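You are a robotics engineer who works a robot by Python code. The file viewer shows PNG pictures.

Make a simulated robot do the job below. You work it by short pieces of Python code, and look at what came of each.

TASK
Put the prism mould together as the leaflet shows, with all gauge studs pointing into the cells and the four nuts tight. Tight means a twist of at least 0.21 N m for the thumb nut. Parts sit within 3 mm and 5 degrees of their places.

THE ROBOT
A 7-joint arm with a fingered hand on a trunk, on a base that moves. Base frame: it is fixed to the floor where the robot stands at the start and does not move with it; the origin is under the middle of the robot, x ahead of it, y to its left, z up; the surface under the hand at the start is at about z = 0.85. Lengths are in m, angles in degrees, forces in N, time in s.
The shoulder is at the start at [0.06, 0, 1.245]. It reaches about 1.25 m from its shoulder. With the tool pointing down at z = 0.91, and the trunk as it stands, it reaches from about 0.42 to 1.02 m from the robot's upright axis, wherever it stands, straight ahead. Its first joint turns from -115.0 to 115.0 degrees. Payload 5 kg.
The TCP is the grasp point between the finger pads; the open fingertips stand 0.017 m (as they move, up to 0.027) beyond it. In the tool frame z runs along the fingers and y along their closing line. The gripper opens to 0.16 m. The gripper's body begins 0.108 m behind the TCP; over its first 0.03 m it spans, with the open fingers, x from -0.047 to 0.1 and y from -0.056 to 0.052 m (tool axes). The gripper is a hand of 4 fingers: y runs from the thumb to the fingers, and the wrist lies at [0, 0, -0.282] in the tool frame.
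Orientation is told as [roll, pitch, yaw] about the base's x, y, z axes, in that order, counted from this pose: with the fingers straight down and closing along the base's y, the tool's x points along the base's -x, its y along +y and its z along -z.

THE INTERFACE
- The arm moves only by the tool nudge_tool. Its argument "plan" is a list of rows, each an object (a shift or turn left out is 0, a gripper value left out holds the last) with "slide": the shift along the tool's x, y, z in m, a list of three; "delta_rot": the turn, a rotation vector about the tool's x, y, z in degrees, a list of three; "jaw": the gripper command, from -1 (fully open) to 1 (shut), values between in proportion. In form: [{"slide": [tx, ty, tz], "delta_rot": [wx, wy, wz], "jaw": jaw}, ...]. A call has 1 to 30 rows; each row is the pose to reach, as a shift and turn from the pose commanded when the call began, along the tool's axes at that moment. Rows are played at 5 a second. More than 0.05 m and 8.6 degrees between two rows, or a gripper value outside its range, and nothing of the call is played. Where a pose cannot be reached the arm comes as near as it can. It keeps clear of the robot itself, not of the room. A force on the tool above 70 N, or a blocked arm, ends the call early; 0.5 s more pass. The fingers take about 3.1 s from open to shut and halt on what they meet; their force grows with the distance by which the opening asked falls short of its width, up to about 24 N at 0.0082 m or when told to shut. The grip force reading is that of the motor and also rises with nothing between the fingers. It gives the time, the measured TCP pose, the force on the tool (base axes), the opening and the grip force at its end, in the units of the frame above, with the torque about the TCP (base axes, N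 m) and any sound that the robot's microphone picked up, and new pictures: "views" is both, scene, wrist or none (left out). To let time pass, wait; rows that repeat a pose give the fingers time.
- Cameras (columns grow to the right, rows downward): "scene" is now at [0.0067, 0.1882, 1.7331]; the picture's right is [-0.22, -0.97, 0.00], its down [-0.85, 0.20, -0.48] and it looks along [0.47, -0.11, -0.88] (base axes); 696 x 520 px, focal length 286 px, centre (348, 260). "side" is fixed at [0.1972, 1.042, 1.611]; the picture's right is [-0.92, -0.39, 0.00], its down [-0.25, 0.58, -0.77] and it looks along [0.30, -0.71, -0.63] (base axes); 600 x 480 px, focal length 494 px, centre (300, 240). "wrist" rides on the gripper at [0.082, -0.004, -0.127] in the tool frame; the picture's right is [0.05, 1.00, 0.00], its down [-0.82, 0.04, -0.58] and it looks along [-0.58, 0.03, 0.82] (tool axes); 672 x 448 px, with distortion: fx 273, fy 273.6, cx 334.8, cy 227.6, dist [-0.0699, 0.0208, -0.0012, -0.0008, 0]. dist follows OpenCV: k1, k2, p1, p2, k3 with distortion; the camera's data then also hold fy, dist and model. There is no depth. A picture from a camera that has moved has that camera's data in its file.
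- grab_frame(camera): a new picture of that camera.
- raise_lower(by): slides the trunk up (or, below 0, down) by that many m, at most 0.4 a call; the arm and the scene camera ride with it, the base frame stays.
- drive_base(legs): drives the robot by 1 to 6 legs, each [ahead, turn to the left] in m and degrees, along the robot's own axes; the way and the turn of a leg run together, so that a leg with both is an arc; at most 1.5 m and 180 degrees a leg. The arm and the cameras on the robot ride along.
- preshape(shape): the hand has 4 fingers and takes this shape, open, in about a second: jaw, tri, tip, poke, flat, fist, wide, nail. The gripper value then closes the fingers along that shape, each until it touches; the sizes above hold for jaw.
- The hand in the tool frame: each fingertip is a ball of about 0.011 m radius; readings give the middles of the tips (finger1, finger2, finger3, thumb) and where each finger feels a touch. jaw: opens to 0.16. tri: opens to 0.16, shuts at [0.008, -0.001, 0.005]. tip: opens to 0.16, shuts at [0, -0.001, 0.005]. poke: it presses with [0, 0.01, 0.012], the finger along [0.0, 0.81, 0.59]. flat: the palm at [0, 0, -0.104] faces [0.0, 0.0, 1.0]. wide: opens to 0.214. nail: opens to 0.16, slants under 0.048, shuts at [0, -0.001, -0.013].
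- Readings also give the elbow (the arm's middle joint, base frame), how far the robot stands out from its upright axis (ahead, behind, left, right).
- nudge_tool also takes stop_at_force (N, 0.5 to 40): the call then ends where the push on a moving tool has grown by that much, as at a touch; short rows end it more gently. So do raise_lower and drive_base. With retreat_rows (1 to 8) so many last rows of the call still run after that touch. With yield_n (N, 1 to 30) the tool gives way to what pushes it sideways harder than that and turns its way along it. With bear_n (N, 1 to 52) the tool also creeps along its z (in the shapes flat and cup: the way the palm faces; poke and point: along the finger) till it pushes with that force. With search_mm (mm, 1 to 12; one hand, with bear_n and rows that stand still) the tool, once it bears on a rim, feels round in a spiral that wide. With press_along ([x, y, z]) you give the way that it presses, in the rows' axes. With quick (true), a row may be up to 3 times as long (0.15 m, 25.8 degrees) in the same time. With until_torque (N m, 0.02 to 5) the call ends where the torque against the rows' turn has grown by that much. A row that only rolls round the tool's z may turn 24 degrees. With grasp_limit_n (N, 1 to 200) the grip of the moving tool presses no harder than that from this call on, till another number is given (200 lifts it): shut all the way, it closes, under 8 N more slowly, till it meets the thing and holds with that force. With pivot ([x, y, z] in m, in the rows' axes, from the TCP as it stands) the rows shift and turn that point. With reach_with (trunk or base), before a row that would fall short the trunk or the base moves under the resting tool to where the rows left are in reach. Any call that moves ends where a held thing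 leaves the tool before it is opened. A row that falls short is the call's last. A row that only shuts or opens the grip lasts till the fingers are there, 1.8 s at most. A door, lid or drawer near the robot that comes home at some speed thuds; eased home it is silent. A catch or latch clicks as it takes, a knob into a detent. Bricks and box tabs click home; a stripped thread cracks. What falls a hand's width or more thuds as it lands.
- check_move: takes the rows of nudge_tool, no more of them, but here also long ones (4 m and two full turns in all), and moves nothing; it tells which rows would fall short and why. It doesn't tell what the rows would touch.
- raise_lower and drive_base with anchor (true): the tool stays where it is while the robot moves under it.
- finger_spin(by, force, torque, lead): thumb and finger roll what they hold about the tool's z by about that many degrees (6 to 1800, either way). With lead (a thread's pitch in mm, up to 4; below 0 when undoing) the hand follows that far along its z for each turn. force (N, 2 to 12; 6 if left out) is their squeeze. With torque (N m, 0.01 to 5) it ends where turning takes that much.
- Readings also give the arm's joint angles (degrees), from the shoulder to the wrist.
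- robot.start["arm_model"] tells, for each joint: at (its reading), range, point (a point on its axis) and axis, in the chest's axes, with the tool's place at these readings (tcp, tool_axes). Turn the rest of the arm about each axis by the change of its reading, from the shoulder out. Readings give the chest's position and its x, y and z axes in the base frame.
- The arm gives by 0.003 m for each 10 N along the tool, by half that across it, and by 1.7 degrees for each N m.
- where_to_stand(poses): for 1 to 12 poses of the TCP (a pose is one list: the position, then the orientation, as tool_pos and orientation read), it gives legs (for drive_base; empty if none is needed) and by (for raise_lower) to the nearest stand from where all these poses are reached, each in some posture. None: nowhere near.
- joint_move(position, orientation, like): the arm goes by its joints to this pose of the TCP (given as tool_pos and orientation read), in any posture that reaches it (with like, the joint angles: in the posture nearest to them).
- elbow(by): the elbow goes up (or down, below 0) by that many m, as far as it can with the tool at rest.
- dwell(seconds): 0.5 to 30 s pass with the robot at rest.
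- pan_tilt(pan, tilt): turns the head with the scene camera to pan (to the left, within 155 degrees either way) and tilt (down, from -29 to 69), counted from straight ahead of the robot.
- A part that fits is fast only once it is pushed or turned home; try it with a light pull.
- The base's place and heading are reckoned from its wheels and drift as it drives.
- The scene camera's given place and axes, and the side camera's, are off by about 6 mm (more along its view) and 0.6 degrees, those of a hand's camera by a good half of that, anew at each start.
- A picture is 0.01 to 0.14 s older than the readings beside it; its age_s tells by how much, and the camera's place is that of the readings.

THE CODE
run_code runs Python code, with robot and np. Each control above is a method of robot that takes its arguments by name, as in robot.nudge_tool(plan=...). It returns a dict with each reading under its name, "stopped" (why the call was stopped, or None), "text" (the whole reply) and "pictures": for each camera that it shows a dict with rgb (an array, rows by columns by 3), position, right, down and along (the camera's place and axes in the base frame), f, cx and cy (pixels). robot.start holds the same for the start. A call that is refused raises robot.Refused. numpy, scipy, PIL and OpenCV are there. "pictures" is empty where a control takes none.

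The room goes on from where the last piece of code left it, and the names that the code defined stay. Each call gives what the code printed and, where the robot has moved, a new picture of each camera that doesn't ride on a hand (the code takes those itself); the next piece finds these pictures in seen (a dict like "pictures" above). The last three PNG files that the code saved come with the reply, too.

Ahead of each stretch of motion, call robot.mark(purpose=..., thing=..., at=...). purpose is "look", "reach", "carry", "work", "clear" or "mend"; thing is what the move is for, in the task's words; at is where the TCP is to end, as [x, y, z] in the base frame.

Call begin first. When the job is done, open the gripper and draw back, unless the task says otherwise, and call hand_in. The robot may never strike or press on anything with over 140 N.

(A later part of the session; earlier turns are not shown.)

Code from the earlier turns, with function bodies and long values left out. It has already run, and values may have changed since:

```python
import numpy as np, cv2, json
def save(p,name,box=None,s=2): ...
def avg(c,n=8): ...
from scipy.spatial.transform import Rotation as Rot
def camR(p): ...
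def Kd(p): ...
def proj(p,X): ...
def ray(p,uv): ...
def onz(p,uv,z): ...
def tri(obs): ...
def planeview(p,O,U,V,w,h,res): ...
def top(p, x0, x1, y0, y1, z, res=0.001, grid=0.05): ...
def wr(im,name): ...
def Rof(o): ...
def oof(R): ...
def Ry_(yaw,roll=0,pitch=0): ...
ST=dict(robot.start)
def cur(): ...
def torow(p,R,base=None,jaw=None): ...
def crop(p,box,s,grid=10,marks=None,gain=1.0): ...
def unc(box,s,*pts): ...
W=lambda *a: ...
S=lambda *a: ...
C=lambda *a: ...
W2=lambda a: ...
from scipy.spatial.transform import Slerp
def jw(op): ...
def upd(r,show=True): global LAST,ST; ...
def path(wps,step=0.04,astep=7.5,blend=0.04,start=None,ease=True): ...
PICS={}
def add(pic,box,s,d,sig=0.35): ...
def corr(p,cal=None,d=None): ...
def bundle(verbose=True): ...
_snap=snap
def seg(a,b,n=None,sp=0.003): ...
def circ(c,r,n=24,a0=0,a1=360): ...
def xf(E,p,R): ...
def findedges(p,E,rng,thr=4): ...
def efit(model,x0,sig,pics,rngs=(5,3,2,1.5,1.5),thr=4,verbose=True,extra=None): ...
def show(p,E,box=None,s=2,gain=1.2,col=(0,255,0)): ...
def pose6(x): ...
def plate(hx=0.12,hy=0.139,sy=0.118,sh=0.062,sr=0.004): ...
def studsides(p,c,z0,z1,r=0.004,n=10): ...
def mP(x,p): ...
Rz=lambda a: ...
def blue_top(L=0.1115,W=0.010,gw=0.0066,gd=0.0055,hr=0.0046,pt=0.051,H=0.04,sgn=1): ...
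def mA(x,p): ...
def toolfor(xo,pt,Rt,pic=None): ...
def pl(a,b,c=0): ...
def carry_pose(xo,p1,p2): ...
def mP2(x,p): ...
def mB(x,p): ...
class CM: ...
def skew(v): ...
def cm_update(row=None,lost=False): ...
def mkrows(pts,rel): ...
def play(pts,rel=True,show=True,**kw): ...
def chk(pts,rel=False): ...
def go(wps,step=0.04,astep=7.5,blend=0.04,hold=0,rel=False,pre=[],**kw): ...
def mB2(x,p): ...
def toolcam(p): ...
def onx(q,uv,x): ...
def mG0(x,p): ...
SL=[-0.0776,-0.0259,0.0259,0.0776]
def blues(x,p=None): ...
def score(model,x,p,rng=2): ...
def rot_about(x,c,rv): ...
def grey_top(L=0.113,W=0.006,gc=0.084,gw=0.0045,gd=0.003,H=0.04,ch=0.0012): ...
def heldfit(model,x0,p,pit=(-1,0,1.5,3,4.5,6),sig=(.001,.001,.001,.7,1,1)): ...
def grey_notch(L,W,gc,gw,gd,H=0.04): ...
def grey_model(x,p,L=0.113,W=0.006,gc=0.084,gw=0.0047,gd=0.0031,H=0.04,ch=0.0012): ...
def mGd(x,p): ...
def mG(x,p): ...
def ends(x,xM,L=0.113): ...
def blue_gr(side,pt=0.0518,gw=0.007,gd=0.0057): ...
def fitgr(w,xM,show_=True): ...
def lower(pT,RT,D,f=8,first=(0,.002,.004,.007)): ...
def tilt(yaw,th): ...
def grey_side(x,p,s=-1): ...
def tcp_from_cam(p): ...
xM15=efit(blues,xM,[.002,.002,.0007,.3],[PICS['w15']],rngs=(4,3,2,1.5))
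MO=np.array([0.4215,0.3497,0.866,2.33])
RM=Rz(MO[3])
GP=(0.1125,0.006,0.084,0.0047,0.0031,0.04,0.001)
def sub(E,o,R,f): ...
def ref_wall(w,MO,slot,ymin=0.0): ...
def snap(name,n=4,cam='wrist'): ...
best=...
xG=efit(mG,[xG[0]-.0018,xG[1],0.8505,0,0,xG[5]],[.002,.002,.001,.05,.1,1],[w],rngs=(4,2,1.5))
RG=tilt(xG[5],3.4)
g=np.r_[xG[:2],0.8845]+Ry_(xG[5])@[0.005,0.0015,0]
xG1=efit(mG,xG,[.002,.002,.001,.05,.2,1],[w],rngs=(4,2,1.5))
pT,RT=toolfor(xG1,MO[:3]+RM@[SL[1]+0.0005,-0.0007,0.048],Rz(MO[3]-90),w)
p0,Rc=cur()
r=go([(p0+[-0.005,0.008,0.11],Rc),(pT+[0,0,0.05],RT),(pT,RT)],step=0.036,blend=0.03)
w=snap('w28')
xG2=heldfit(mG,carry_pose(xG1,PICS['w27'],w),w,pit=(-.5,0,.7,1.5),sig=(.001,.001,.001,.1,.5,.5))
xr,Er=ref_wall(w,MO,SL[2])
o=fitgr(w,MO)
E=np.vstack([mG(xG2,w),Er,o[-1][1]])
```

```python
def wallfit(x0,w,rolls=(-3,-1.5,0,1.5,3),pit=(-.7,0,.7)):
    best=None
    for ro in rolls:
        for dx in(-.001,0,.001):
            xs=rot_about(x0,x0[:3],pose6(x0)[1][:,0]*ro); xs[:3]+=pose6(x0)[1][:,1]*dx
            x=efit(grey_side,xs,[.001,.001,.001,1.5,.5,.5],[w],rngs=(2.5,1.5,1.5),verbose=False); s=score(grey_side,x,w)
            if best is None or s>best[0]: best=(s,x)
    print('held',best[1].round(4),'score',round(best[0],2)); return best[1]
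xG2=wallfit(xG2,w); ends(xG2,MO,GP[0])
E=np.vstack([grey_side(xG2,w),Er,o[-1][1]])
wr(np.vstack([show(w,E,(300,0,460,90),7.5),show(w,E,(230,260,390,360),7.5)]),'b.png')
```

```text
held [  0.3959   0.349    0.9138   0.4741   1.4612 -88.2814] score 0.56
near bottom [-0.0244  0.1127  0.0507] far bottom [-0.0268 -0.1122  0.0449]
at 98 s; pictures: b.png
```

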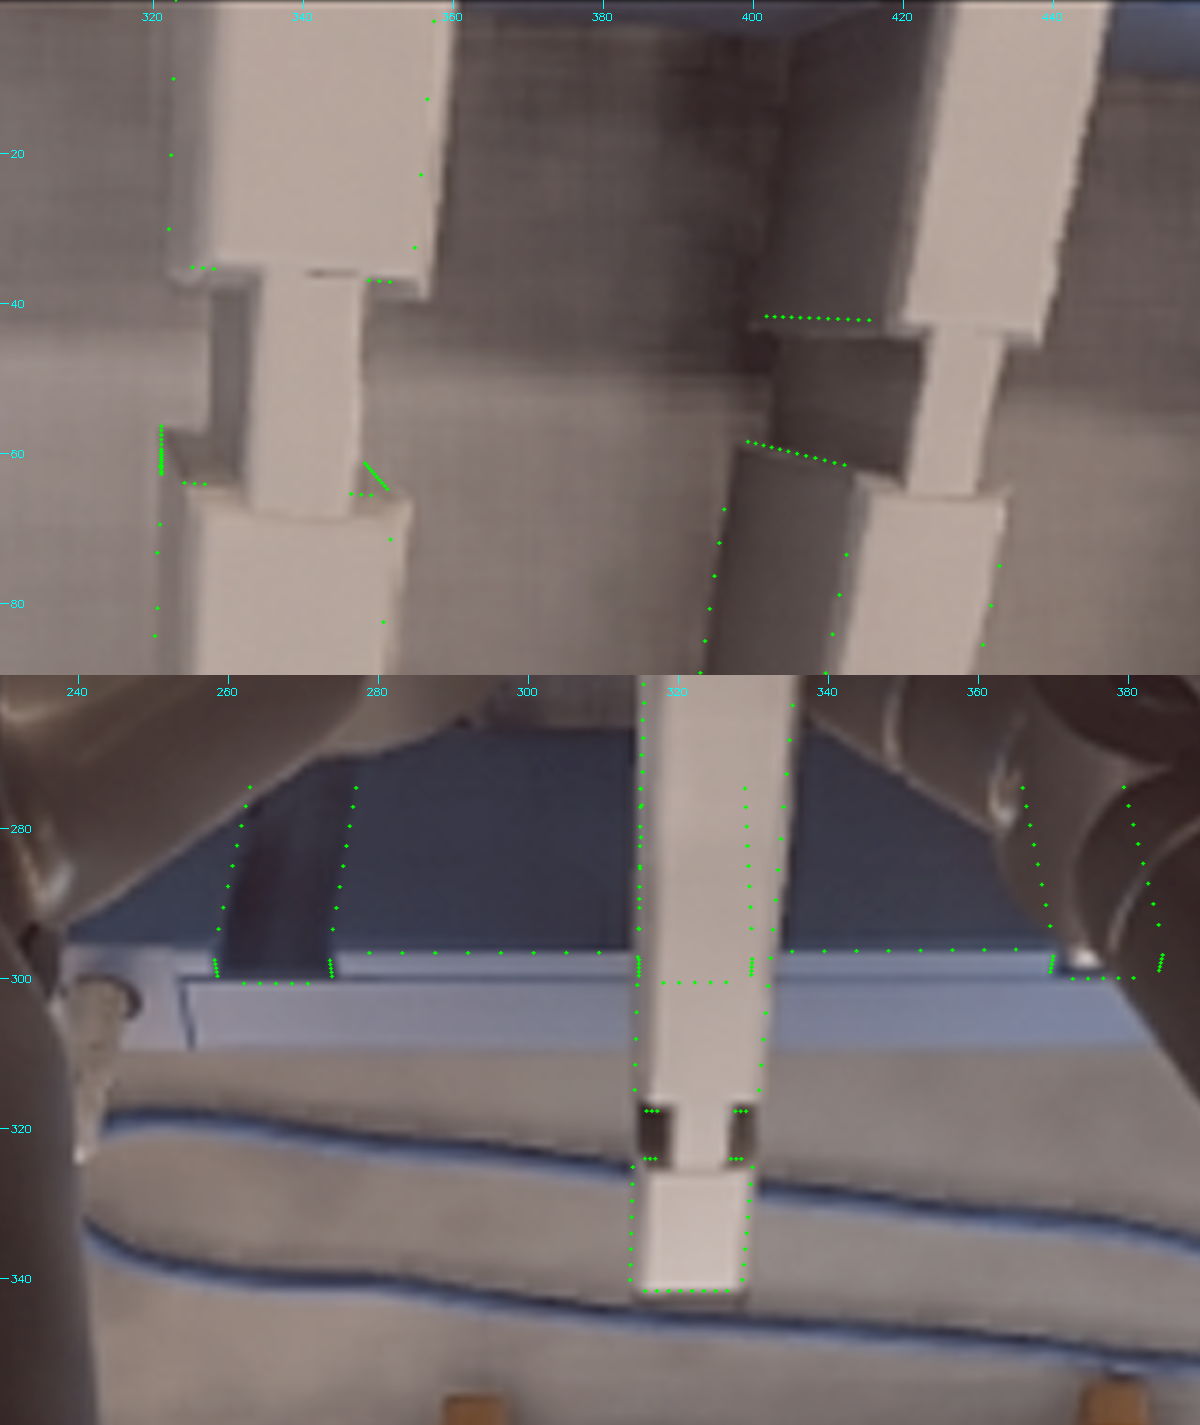

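```python
def grey_side(x,p,s=-1):
    L,W,gc,gw,gd,H,ch=GP
    E=[seg([L-ch,-W+ch,H],[L-ch,W-ch,H],8),seg([-gc+gw,-W,ch],[-0.02,-W,ch],24),seg([0.03,-W,ch],[gc,-W,ch],8)]
    for y,z in[(-W+ch,H),(W,H-ch)]:
        E+=[seg([-gc+gw,y,z],[gc-gw,y,z],40),seg([gc+gw,y,z],[L,y,z],8),seg([-L,y,z],[-gc-gw,y,z],8)]
    for s in(1,-1):
        E+=[seg([gc+gw+ch,s*(W-gd*.8),H],[gc+gw+ch,s*(W-gd*.3),H],3),seg([gc-gw-ch,s*(W-gd*.8),H],[gc-gw-ch,s*(W-gd*.3),H],3),
            seg([-gc-gw,s*(W-gd*.8),H-ch],[-gc-gw,s*(W-gd*.3),H-ch],4),seg([-gc+gw,s*(W-gd*.8),H-ch],[-gc+gw,s*(W-gd*.3),H-ch],4),seg([-gc-gw*.7,s*(W-gd),H],[-gc+gw*.7,s*(W-gd),H],5)]
    return xf(np.vstack(E),*pose6(x))
xG2=wallfit(xG2,w); ends(xG2,MO,GP[0])
wr(np.vstack([show(w,grey_side(xG2,w),(300,0,460,90),7.5),show(w,grey_side(xG2,w),(230,260,390,360),7.5)]),'a.png')
po,Ro=pose6(xG2); c=RM.T@(po-MO[:3])
assert abs(xG2[3])<2.5 and 0.3<xG2[4]<1.8 and abs(c[0]+0.0257)<0.001 and abs(c[1])<0.0012
pT,RT=toolfor(xG2,MO[:3]+RM@[SL[1]+0.0004,-0.0006,0.0455],Rz(MO[3]-90),w); print(pT,oof(RT),w['tcp'])
r=lower(pT,RT,0.0455,10,first=(0,.001,.003,.005,.008))
w=snap('w29'); save(w,'b.png')
```

```text
held [  0.3958   0.3488   0.9134  -0.8504   1.3169 -88.4819] score 0.79
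near bottom [-0.0242  0.1126  0.05  ] far bottom [-0.0273 -0.1123  0.0448]
[0.3983 0.3532 0.9447] [  4.1458  -0.9918 -86.8835] [0.3986 0.3531 0.9467]
t 100.6 pos [0.3991, 0.355, 0.9175] ori [4.4, -1.7, -86.7] F [-0.3, 2.8, -6.4] M [0.01, -0.04, -0.01] open 0.0092 grip 23.3 stopped stopped in row 11: the force on the tool changed by as much as was asked; the commanded pose now lies on the row's line, as far along as the tool got
sank 0.0272 of 0.0455
at 101 s; pictures: scene, side, a.png, b.png
```

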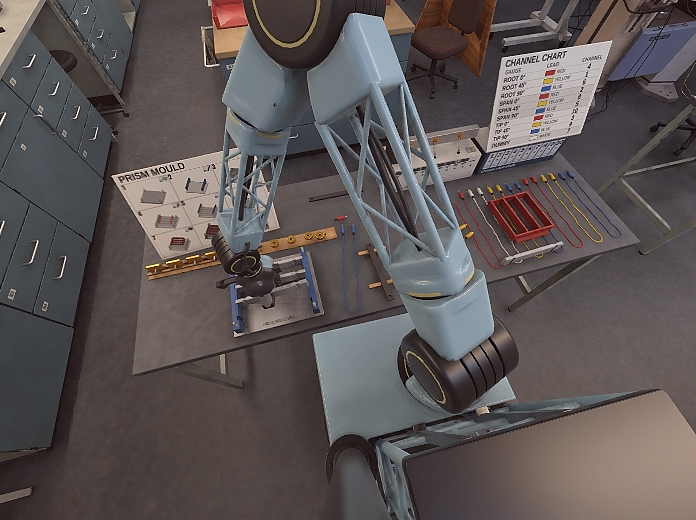

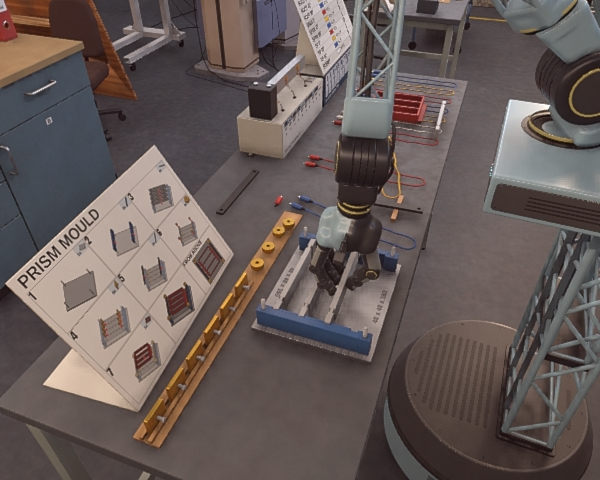

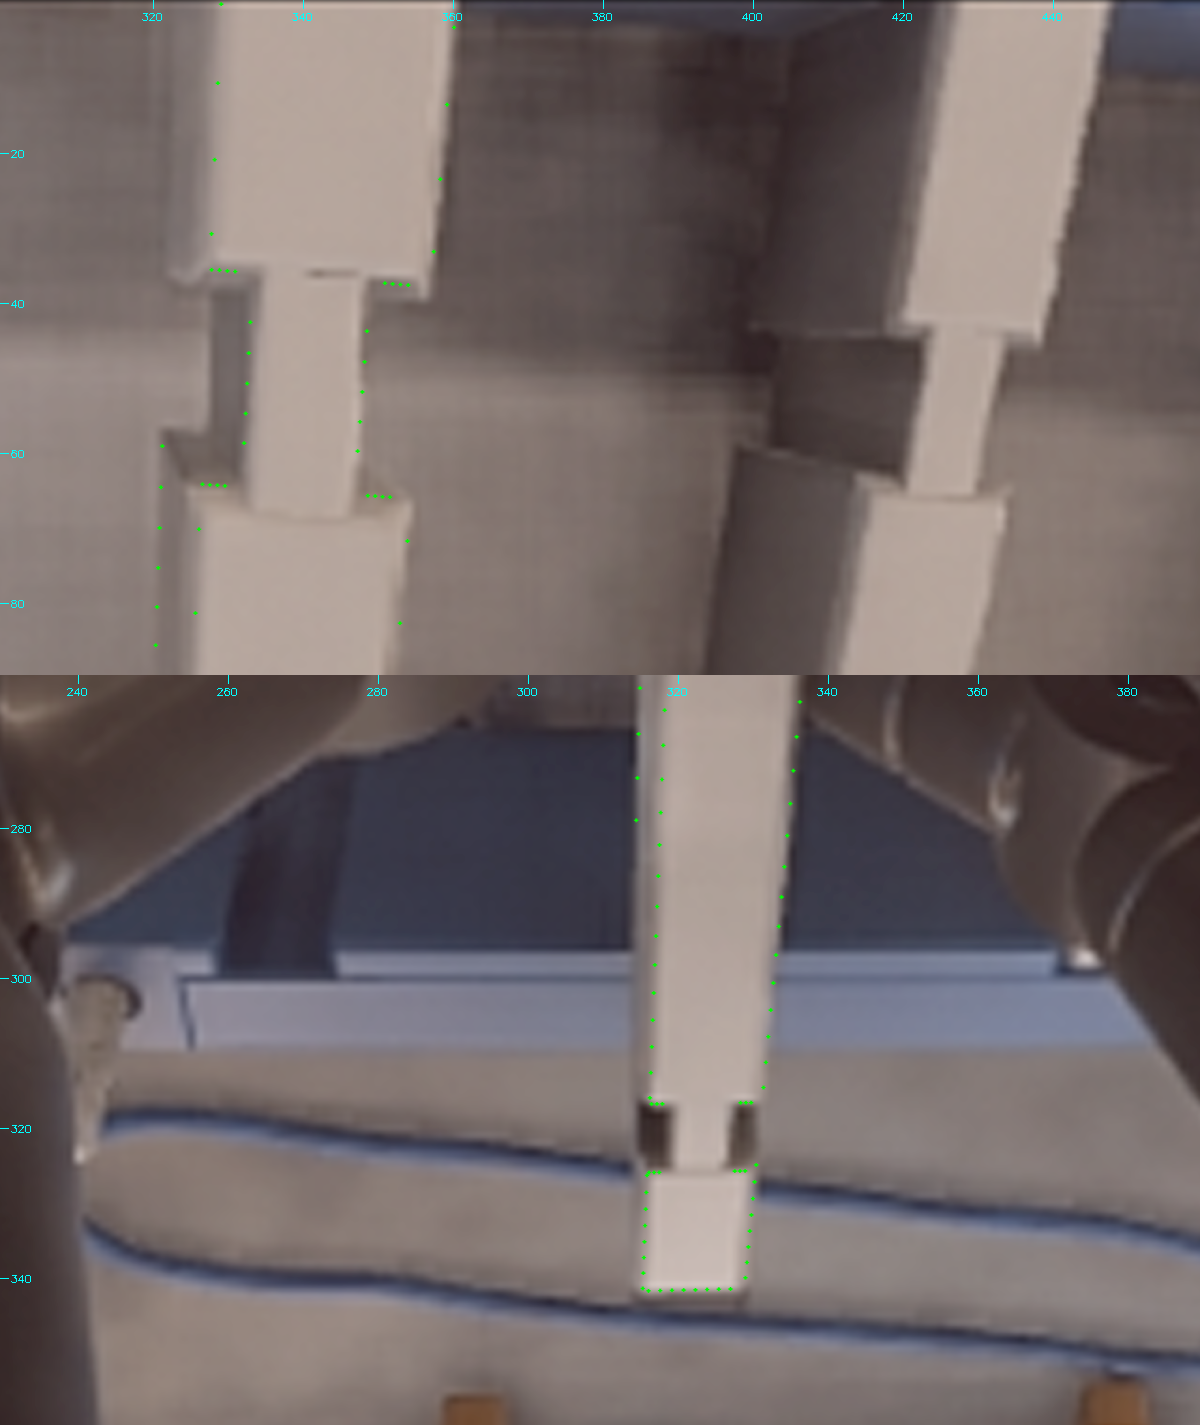

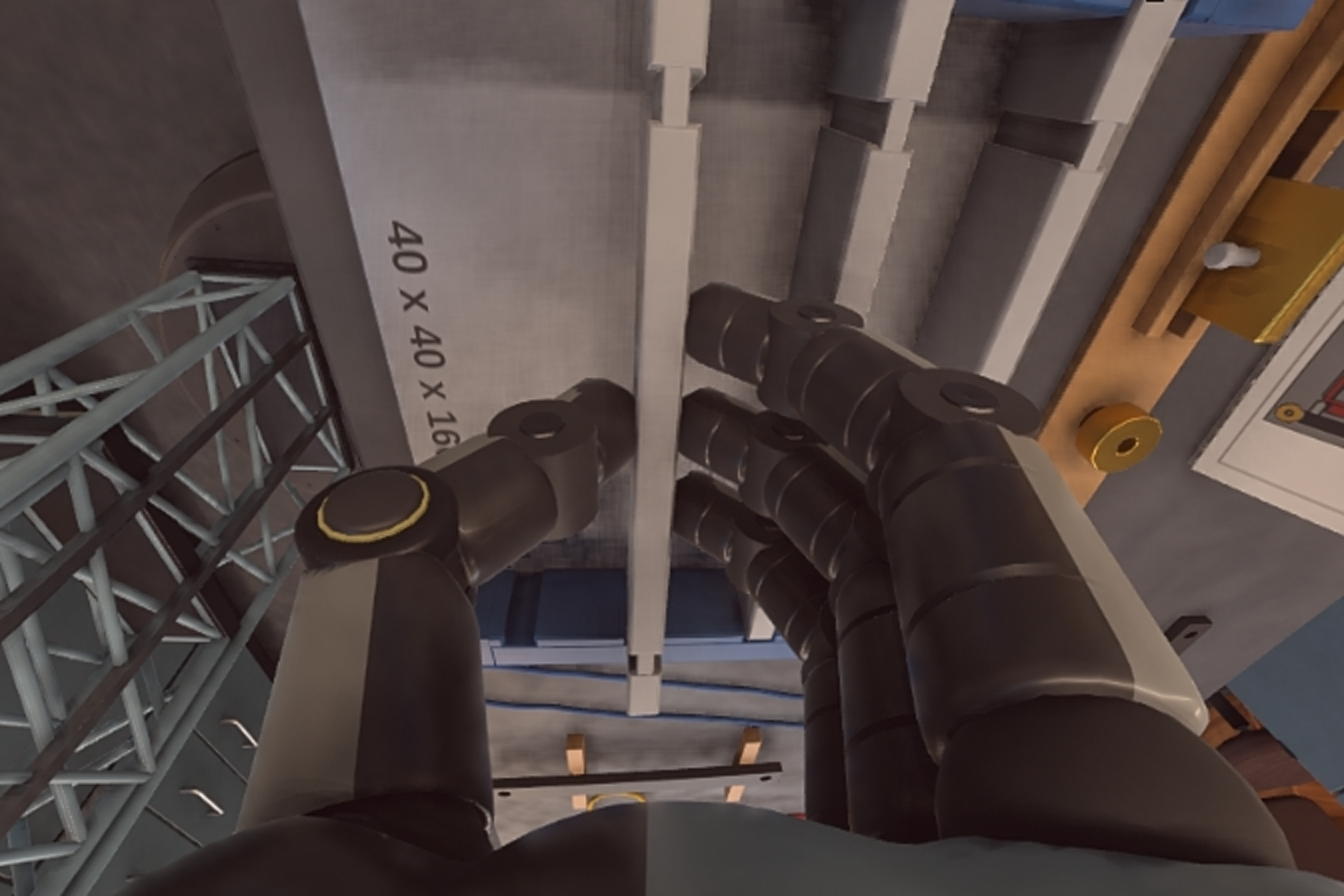

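```python
x0=carry_pose(xG2,PICS['w28'],w); best=None
for a in(-5,-6.5,-8,-9.5,-11):
    xs=rot_about(x0,w['tcp']+w['Rt']@[0,0,.005],w['Rt'][:,1]*a)
    x=efit(grey_side,xs,[.002,.002,.002,1.5,1.5,.7],[w],rngs=(5,3,2,1.5),verbose=False); s=score(grey_side,x,w); print(a,x,s)
    if best is None or s>best[0]: best=(s,x)
xG3=best[1]; ends(xG3,MO,GP[0])
xr,Er=ref_wall(w,MO,SL[2]); o=fitgr(w,MO)
E=np.vstack([grey_side(xG3,w),Er,o[-1][1]])
wr(np.vstack([show(w,E,(300,0,460,90),7.5),show(w,E,(230,275,390,365),7.5)]),'a.png')
sd_=snap('side3',8,'side'); sc=snap('scene3',8,'scene')
wr(np.hstack([crop(sd_,(290,225,390,345),7),crop(sc,(225,240,325,345),8)]),'b.png')
```

```text
-5 [  0.399    0.3449   0.8829   3.8575  -8.8266 -87.8067] 0.7736842105263158
-6.5 [  0.399    0.3448   0.8828   3.8463  -8.9394 -87.8198] 0.7684210526315789
-8 [  0.399    0.3448   0.8827   3.8358  -9.0064 -87.8256] 0.7684210526315789
-9.5 [  0.399    0.3447   0.8825   3.8302  -9.1032 -87.8343] 0.7684210526315789
-11 [  0.3987   0.3433   0.8865   4.0506 -12.3104 -88.2364] 0.6526315789473685
near bottom [-0.0224  0.1073 -0.0004] far bottom [-0.023  -0.115   0.0342]
ref wall offset mm [ 0.7841  0.2245 -0.324 ]
groove offsets mm: left [-0.0594  0.7111] right [0.8238 0.4622]
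at 101 s; pictures: a.png, b.png
```

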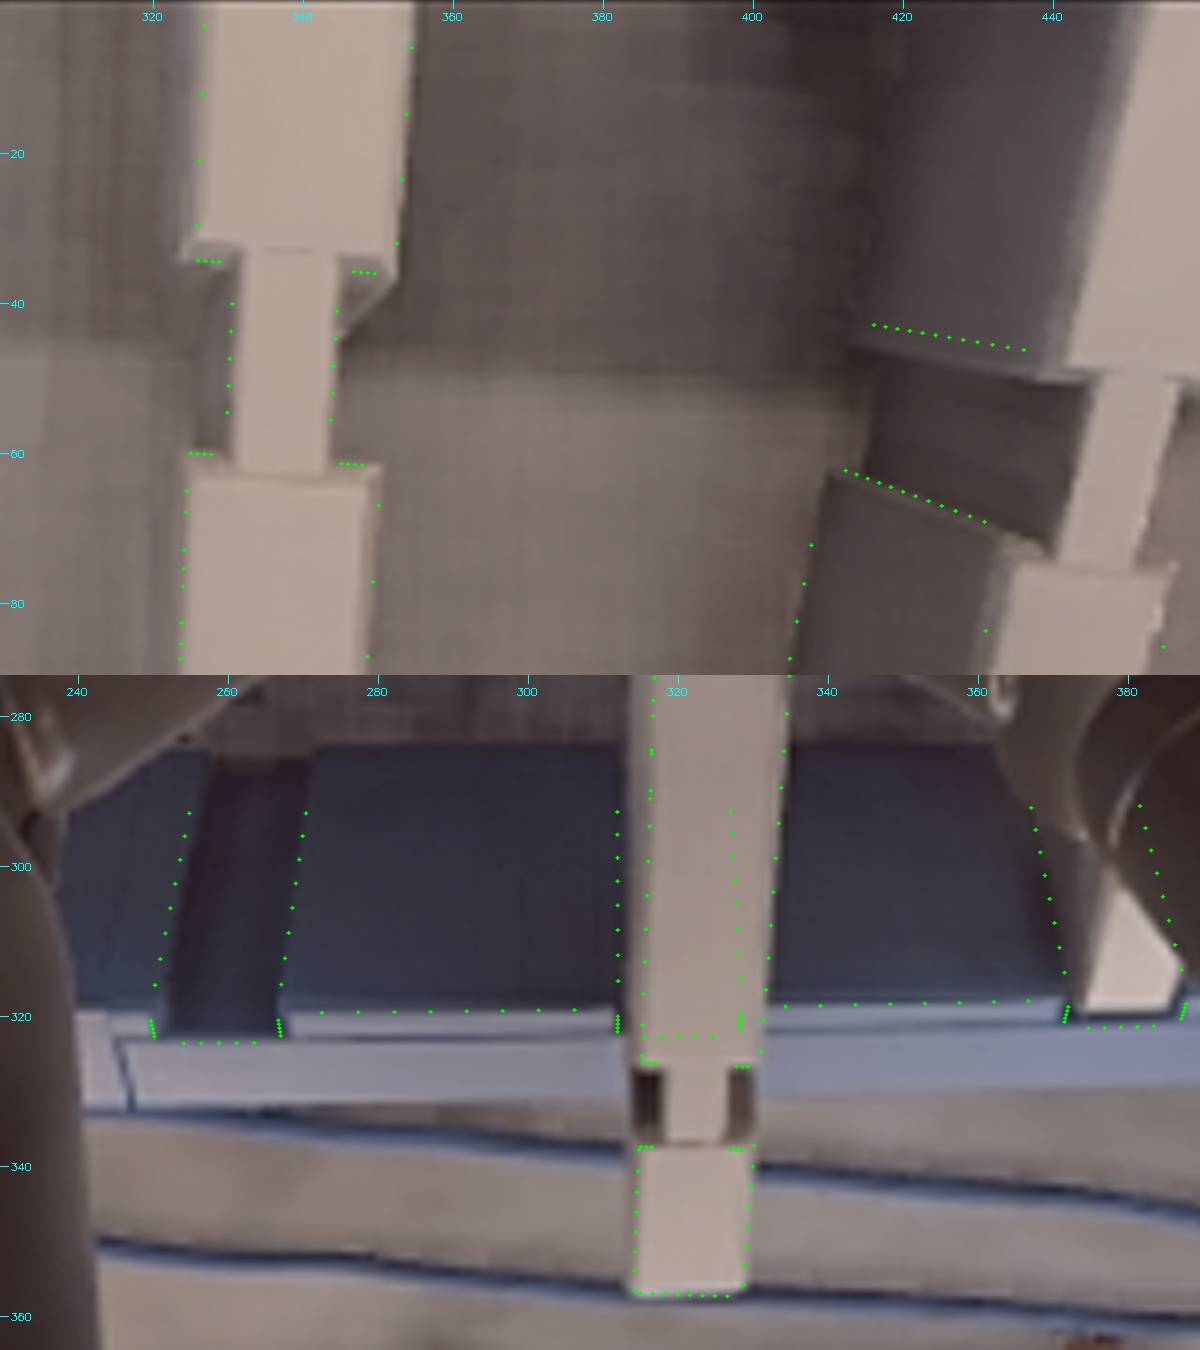

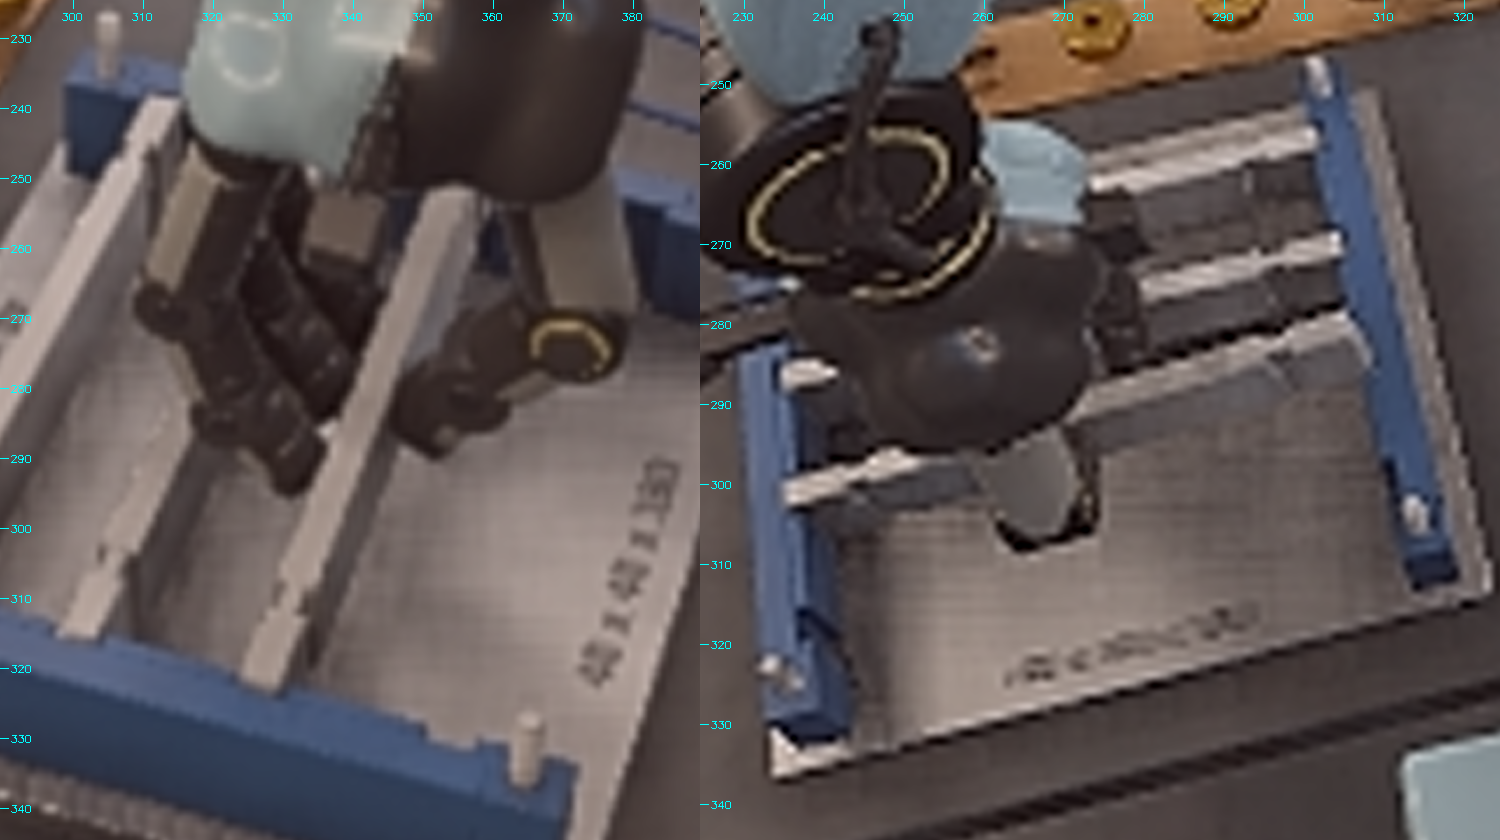

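```python
def grey_topm(x,p):
    L,W,gc,gw,gd,H,ch=GP
    E=grey_side(np.zeros(6),p); E=E[E[:,2]>0.02]
    return xf(E,*pose6(x))
xs=rot_about(xG3,xG3[:3]+pose6(xG3)[1]@[0,0,.04],pose6(xG3)[1][:,0]*-3.8)
xG3=efit(grey_topm,xs,[.002,.002,.002,.1,1.5,.7],[w],rngs=(3,2,1.5)); ends(xG3,MO,GP[0])
robot.mark(purpose='mend',thing='third grey partition wall',at=[0.398,0.355,0.94])
Rt=Rz(MO[3]-90)@Rot.from_euler('y',-1.5,degrees=True).as_matrix()
pT,RT=toolfor(xG3,MO[:3]+RM@[SL[1]+0.0004,-0.0002,0.0405],Rt,w); print(pT,oof(RT),w['tcp'])
p0,Rc=cur()
sl=Slerp([0,1],Rot.from_matrix([Rc,RT]))
r=play([(p0+(pT-p0)*t,sl(t).as_matrix()) for t in (.1,.25,.42,.6,.78,.92,1)],stop_at_force=8)
w=snap('w30')
x0=carry_pose(xG3,PICS['w29'],w); best=None
for a in(-3,-1.5,0,1.5,3,4.5,6):
    xs=rot_about(x0,w['tcp']+w['Rt']@[0,0,.005],w['Rt'][:,1]*a)
    x=efit(grey_topm,xs,[.002,.002,.002,.1,1.5,.7],[w],rngs=(5,3,2,1.5),verbose=False); s=score(grey_topm,x,w); print(a,x,s)
    if best is None or s>best[0]: best=(s,x)
xG4=best[1]; ends(xG4,MO,GP[0])
xr,Er=ref_wall(w,MO,SL[2]); o=fitgr(w,MO)
E=np.vstack([grey_side(xG4,w),Er,o[-1][1]])
wr(np.vstack([show(w,E,(300,0,460,90),7.5),show(w,E,(230,275,390,365),7.5)]),'a.png'); save(w,'b.png')
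```

```text
fit [  0.3963   0.3449   0.883    0.0581  -8.6806 -87.7724] 
 sd [0.0001 0.0002 0.0004 0.0998 0.2867 0.0391] n 146 med 0.26 inl 0.82
near bottom [-0.0251  0.1074  0.    ] far bottom [-0.0255 -0.115   0.034 ]
[0.3988 0.3539 0.9418] [  4.4613   5.7198 -86.6292] [0.3989 0.3547 0.9173]
t 102.5 pos [0.3975, 0.3519, 0.9433] ori [4.3, 6.0, -86.9] F [-0.2, 0.3, -7.7] M [0.05, -0.03, -0.02] open 0.0088 grip 23.9 stopped None
-3 [  0.3948   0.3441   0.9117   0.1041  -3.4666 -88.2498] 0.5632911392405063
-1.5 [  0.3952   0.3462   0.9077   0.0861  -0.2276 -87.8472] 0.689873417721519
0 [  0.3952   0.3463   0.908    0.068   -0.1029 -87.8418] 0.6835443037974683
1.5 [  0.3952   0.3463   0.9081   0.0542   0.0008 -87.8268] 0.6835443037974683
3 [  0.3951   0.3464   0.9083   0.043    0.1194 -87.8124] 0.6835443037974683
4.5 [  0.395    0.3494   0.9057   0.0331   4.3776 -87.6145] 0.4936708860759494
6 [  0.395    0.3496   0.9062   0.0293   4.6585 -87.4795] 0.5
near bottom [-0.026   0.1101  0.0413] far bottom [-0.0267 -0.1149  0.0422]
ref wall offset mm [ 1.1507 -1.7238 -0.3731]
groove offsets mm: left [ 0.0913 -0.6467] right [ 1.3916 -2.4676]
at 102 s; pictures: scene, side, a.png, b.png
```

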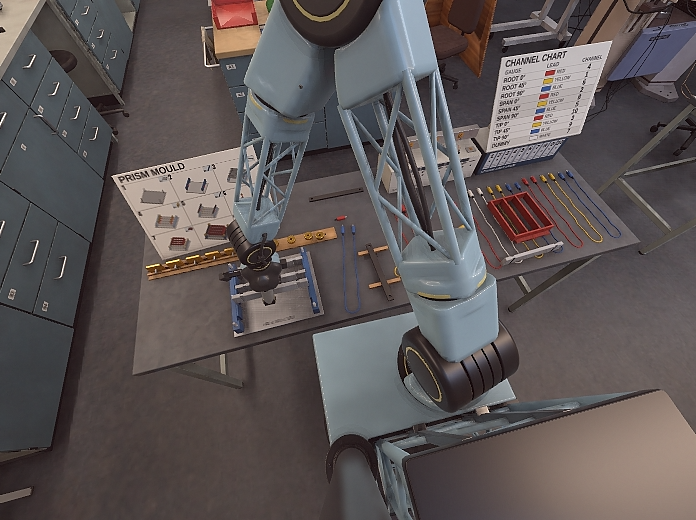

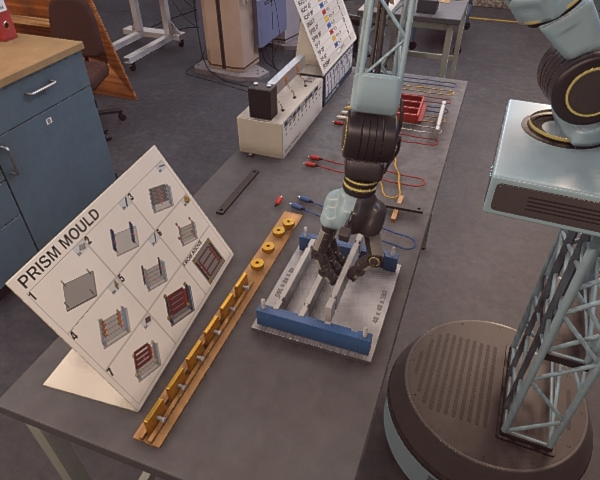

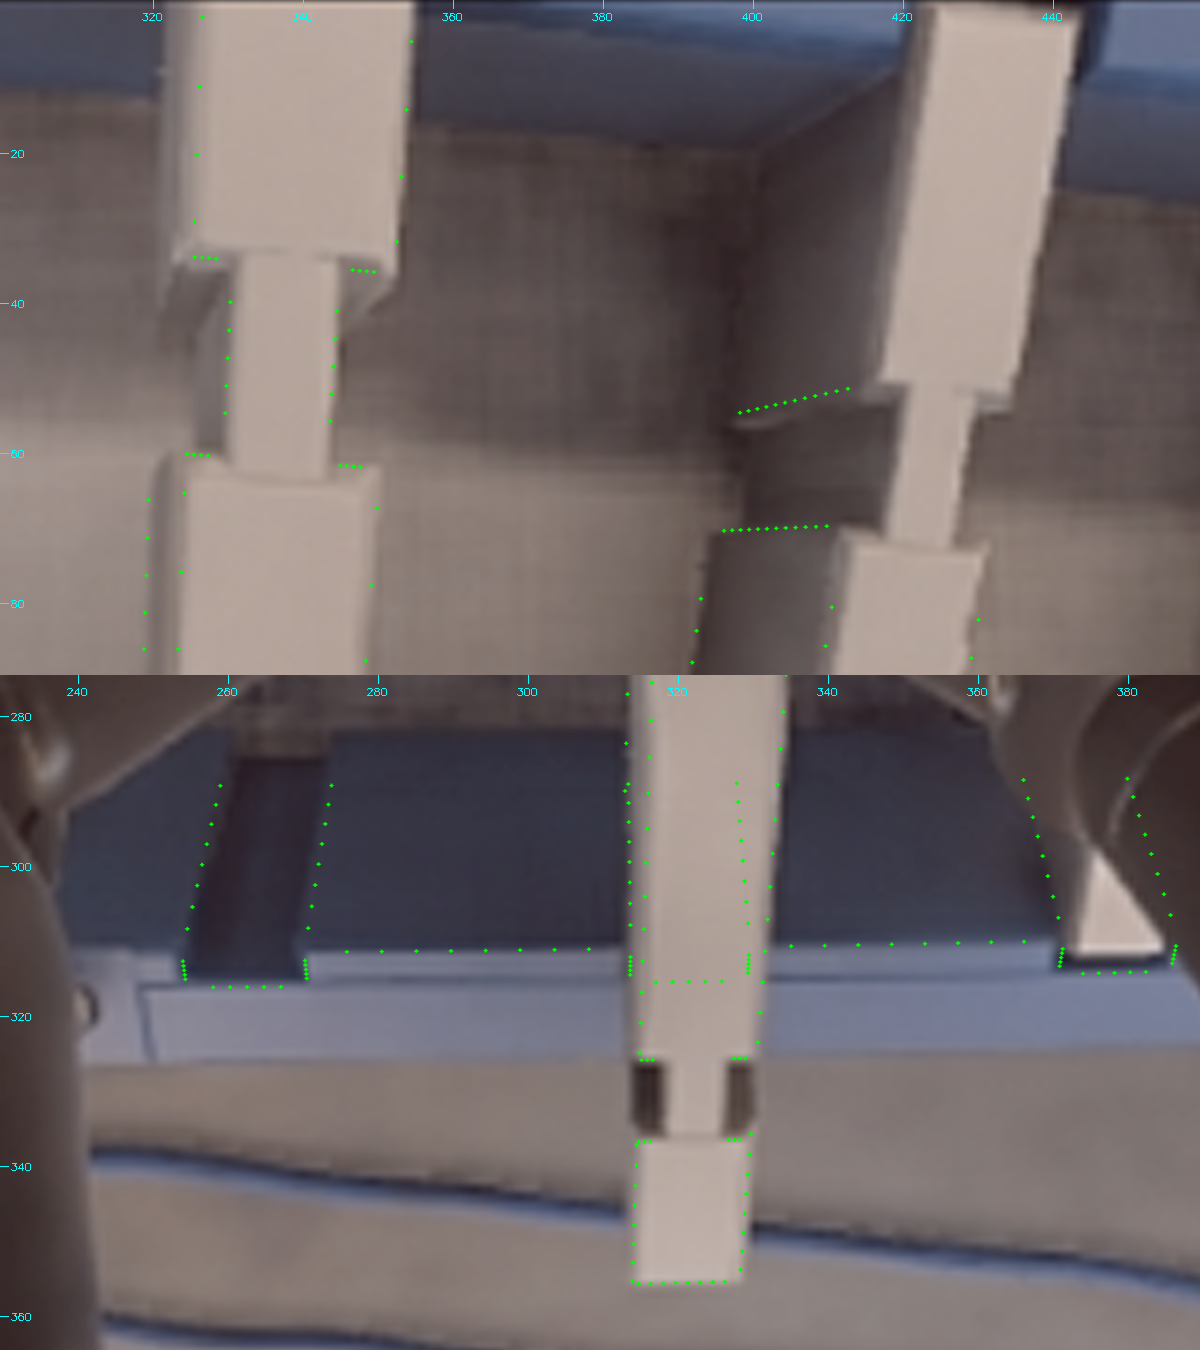

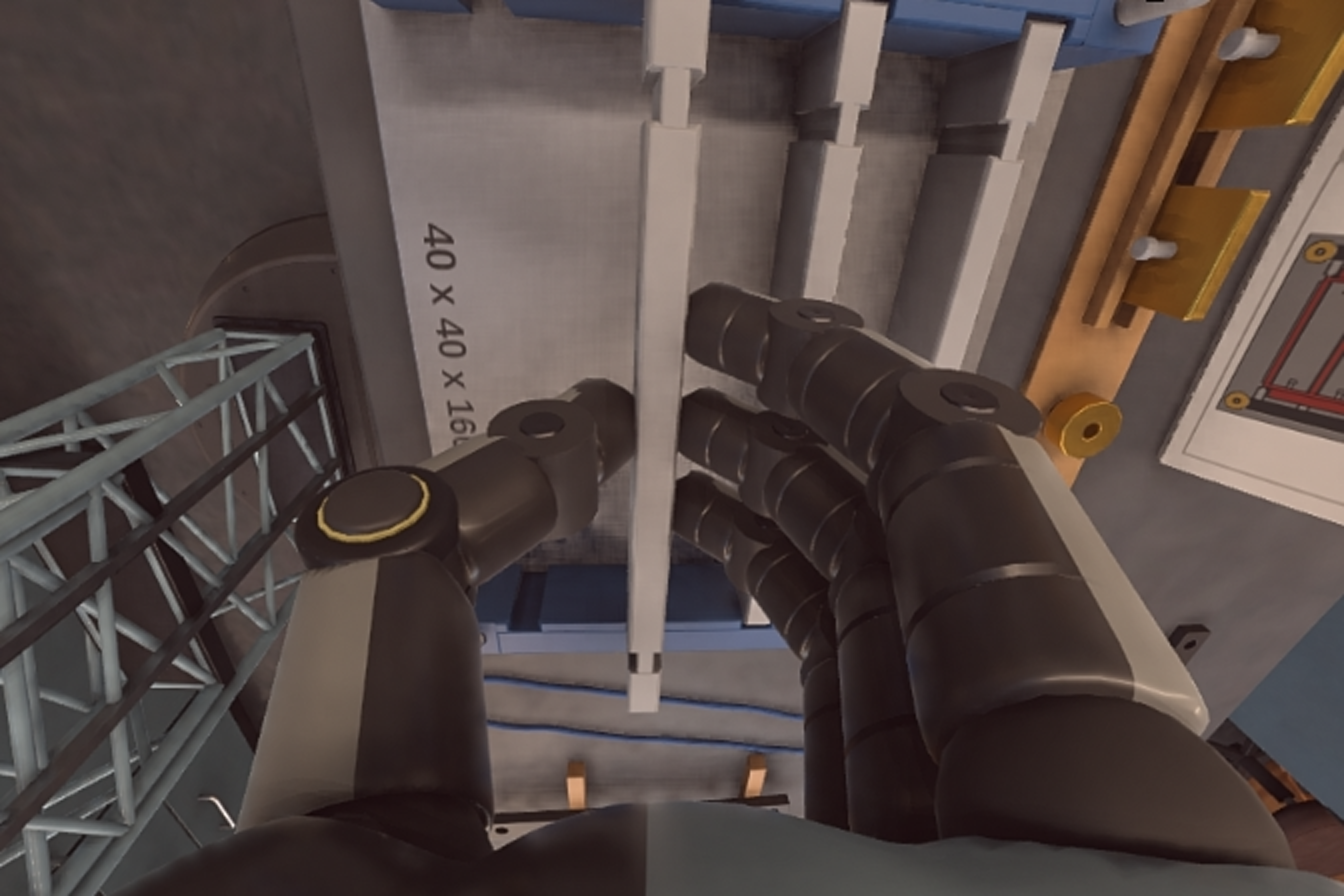

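```python
xM=efit(blues,MO,[.002,.002,.001,.3],[w],rngs=(4,3,2,1.5))
ends(xG4,xM,GP[0])
E=np.vstack([blues(xM)]+[xf(grey_top(0.1125,0.006,0.084,0.0045,0.003),xM[:3]+Rz(xM[3])@[s,0,0],Rz(xM[3]-90)) for s in SL[2:]])
wr(np.vstack([show(w,E,(400,0,560,90),8),crop(w,(400,0,560,90),8,gain=1.2)]),'a.png')
wr(np.vstack([top(w,0.36,0.53,0.415,0.485,xM[2]+.04,res=0.00014,grid=0),top(PICS['w15'],0.36,0.53,0.415,0.485,xM15[2]+.04,res=0.00014,grid=0)]),'b.png')
```

```text
fit [0.4223 0.3482 0.8657 2.5653] 
 sd [0.0001 0.0001 0.0001 0.0386] n 162 med 0.56 inl 0.53
near bottom [-0.0263  0.1116  0.0416] far bottom [-0.028  -0.1133  0.0424]
at 102 s; pictures: a.png
```

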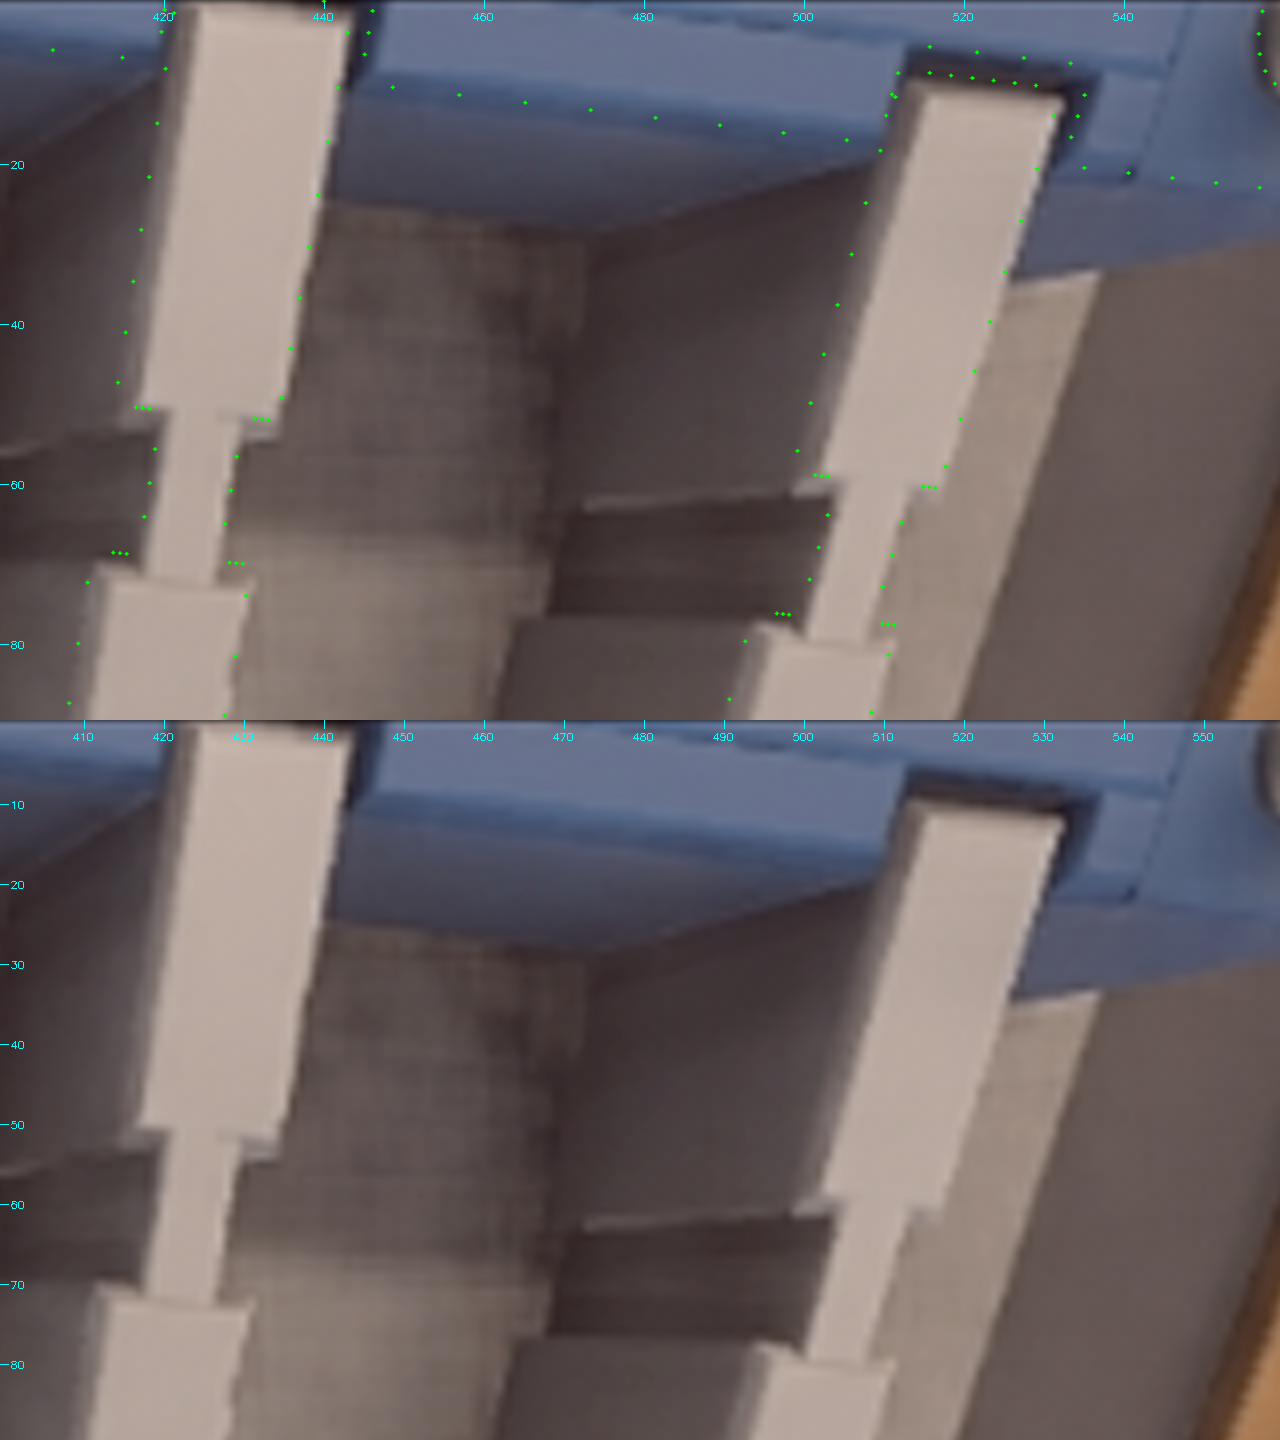

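```python
po,Ro=pose6(xG4)
pT,RT=toolfor(xG4,po+RM@[0.0009,0.0011,0.0],Rz(xG4[5]+0.33)@Rot.from_euler('y',0.3,degrees=True).as_matrix(),w); print(pT,oof(RT),w['tcp'])
r=play([(pT-[0,0,d],RT) for d in (0,0,.002,.004,.0065,.009,.011)],stop_at_force=2.5)
w=snap('w31')
def refit(x0,w,pits=(-3,-1.5,0,1.5,3),m=None):
    best=None; m=m or grey_topm
    for a in pits:
        xs=rot_about(x0,w['tcp']+w['Rt']@[0,0,.005],w['Rt'][:,1]*a)
        x=efit(m,xs,[.002,.002,.002,.1,1.5,.7],[w],rngs=(4,3,2,1.5),verbose=False); s=score(m,x,w)
        if best is None or s>best[0]: best=(s,x)
    print('held',best[1].round(4),round(best[0],2)); return best[1]
xG5=refit(carry_pose(xG4,PICS['w30'],w),w); ends(xG5,MO,GP[0])
xr,Er=ref_wall(w,MO,SL[2]); o=fitgr(w,MO)
save(w,'b.png')
```

```text
[0.3991 0.3518 0.9426] [  4.4552   6.524  -86.4719] [0.3982 0.3509 0.9426]
t 104.3 pos [0.3988, 0.3526, 0.933] ori [4.6, 6.6, -86.7] F [-0.5, -0.1, -8.6] M [0.06, -0.03, 0.02] open 0.0088 grip 24.6 stopped None
held [  0.3967   0.3486   0.8991   0.1199   0.4684 -87.7513] 0.7
near bottom [-0.0247  0.1124  0.034 ] far bottom [-0.025  -0.1126  0.0322]
ref wall offset mm [ 1.4379 -1.412  -0.4208]
groove offsets mm: left [ 0.6506 -0.0074] right [ 0.5022 -3.5376]
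at 104 s; pictures: scene, side, b.png
```

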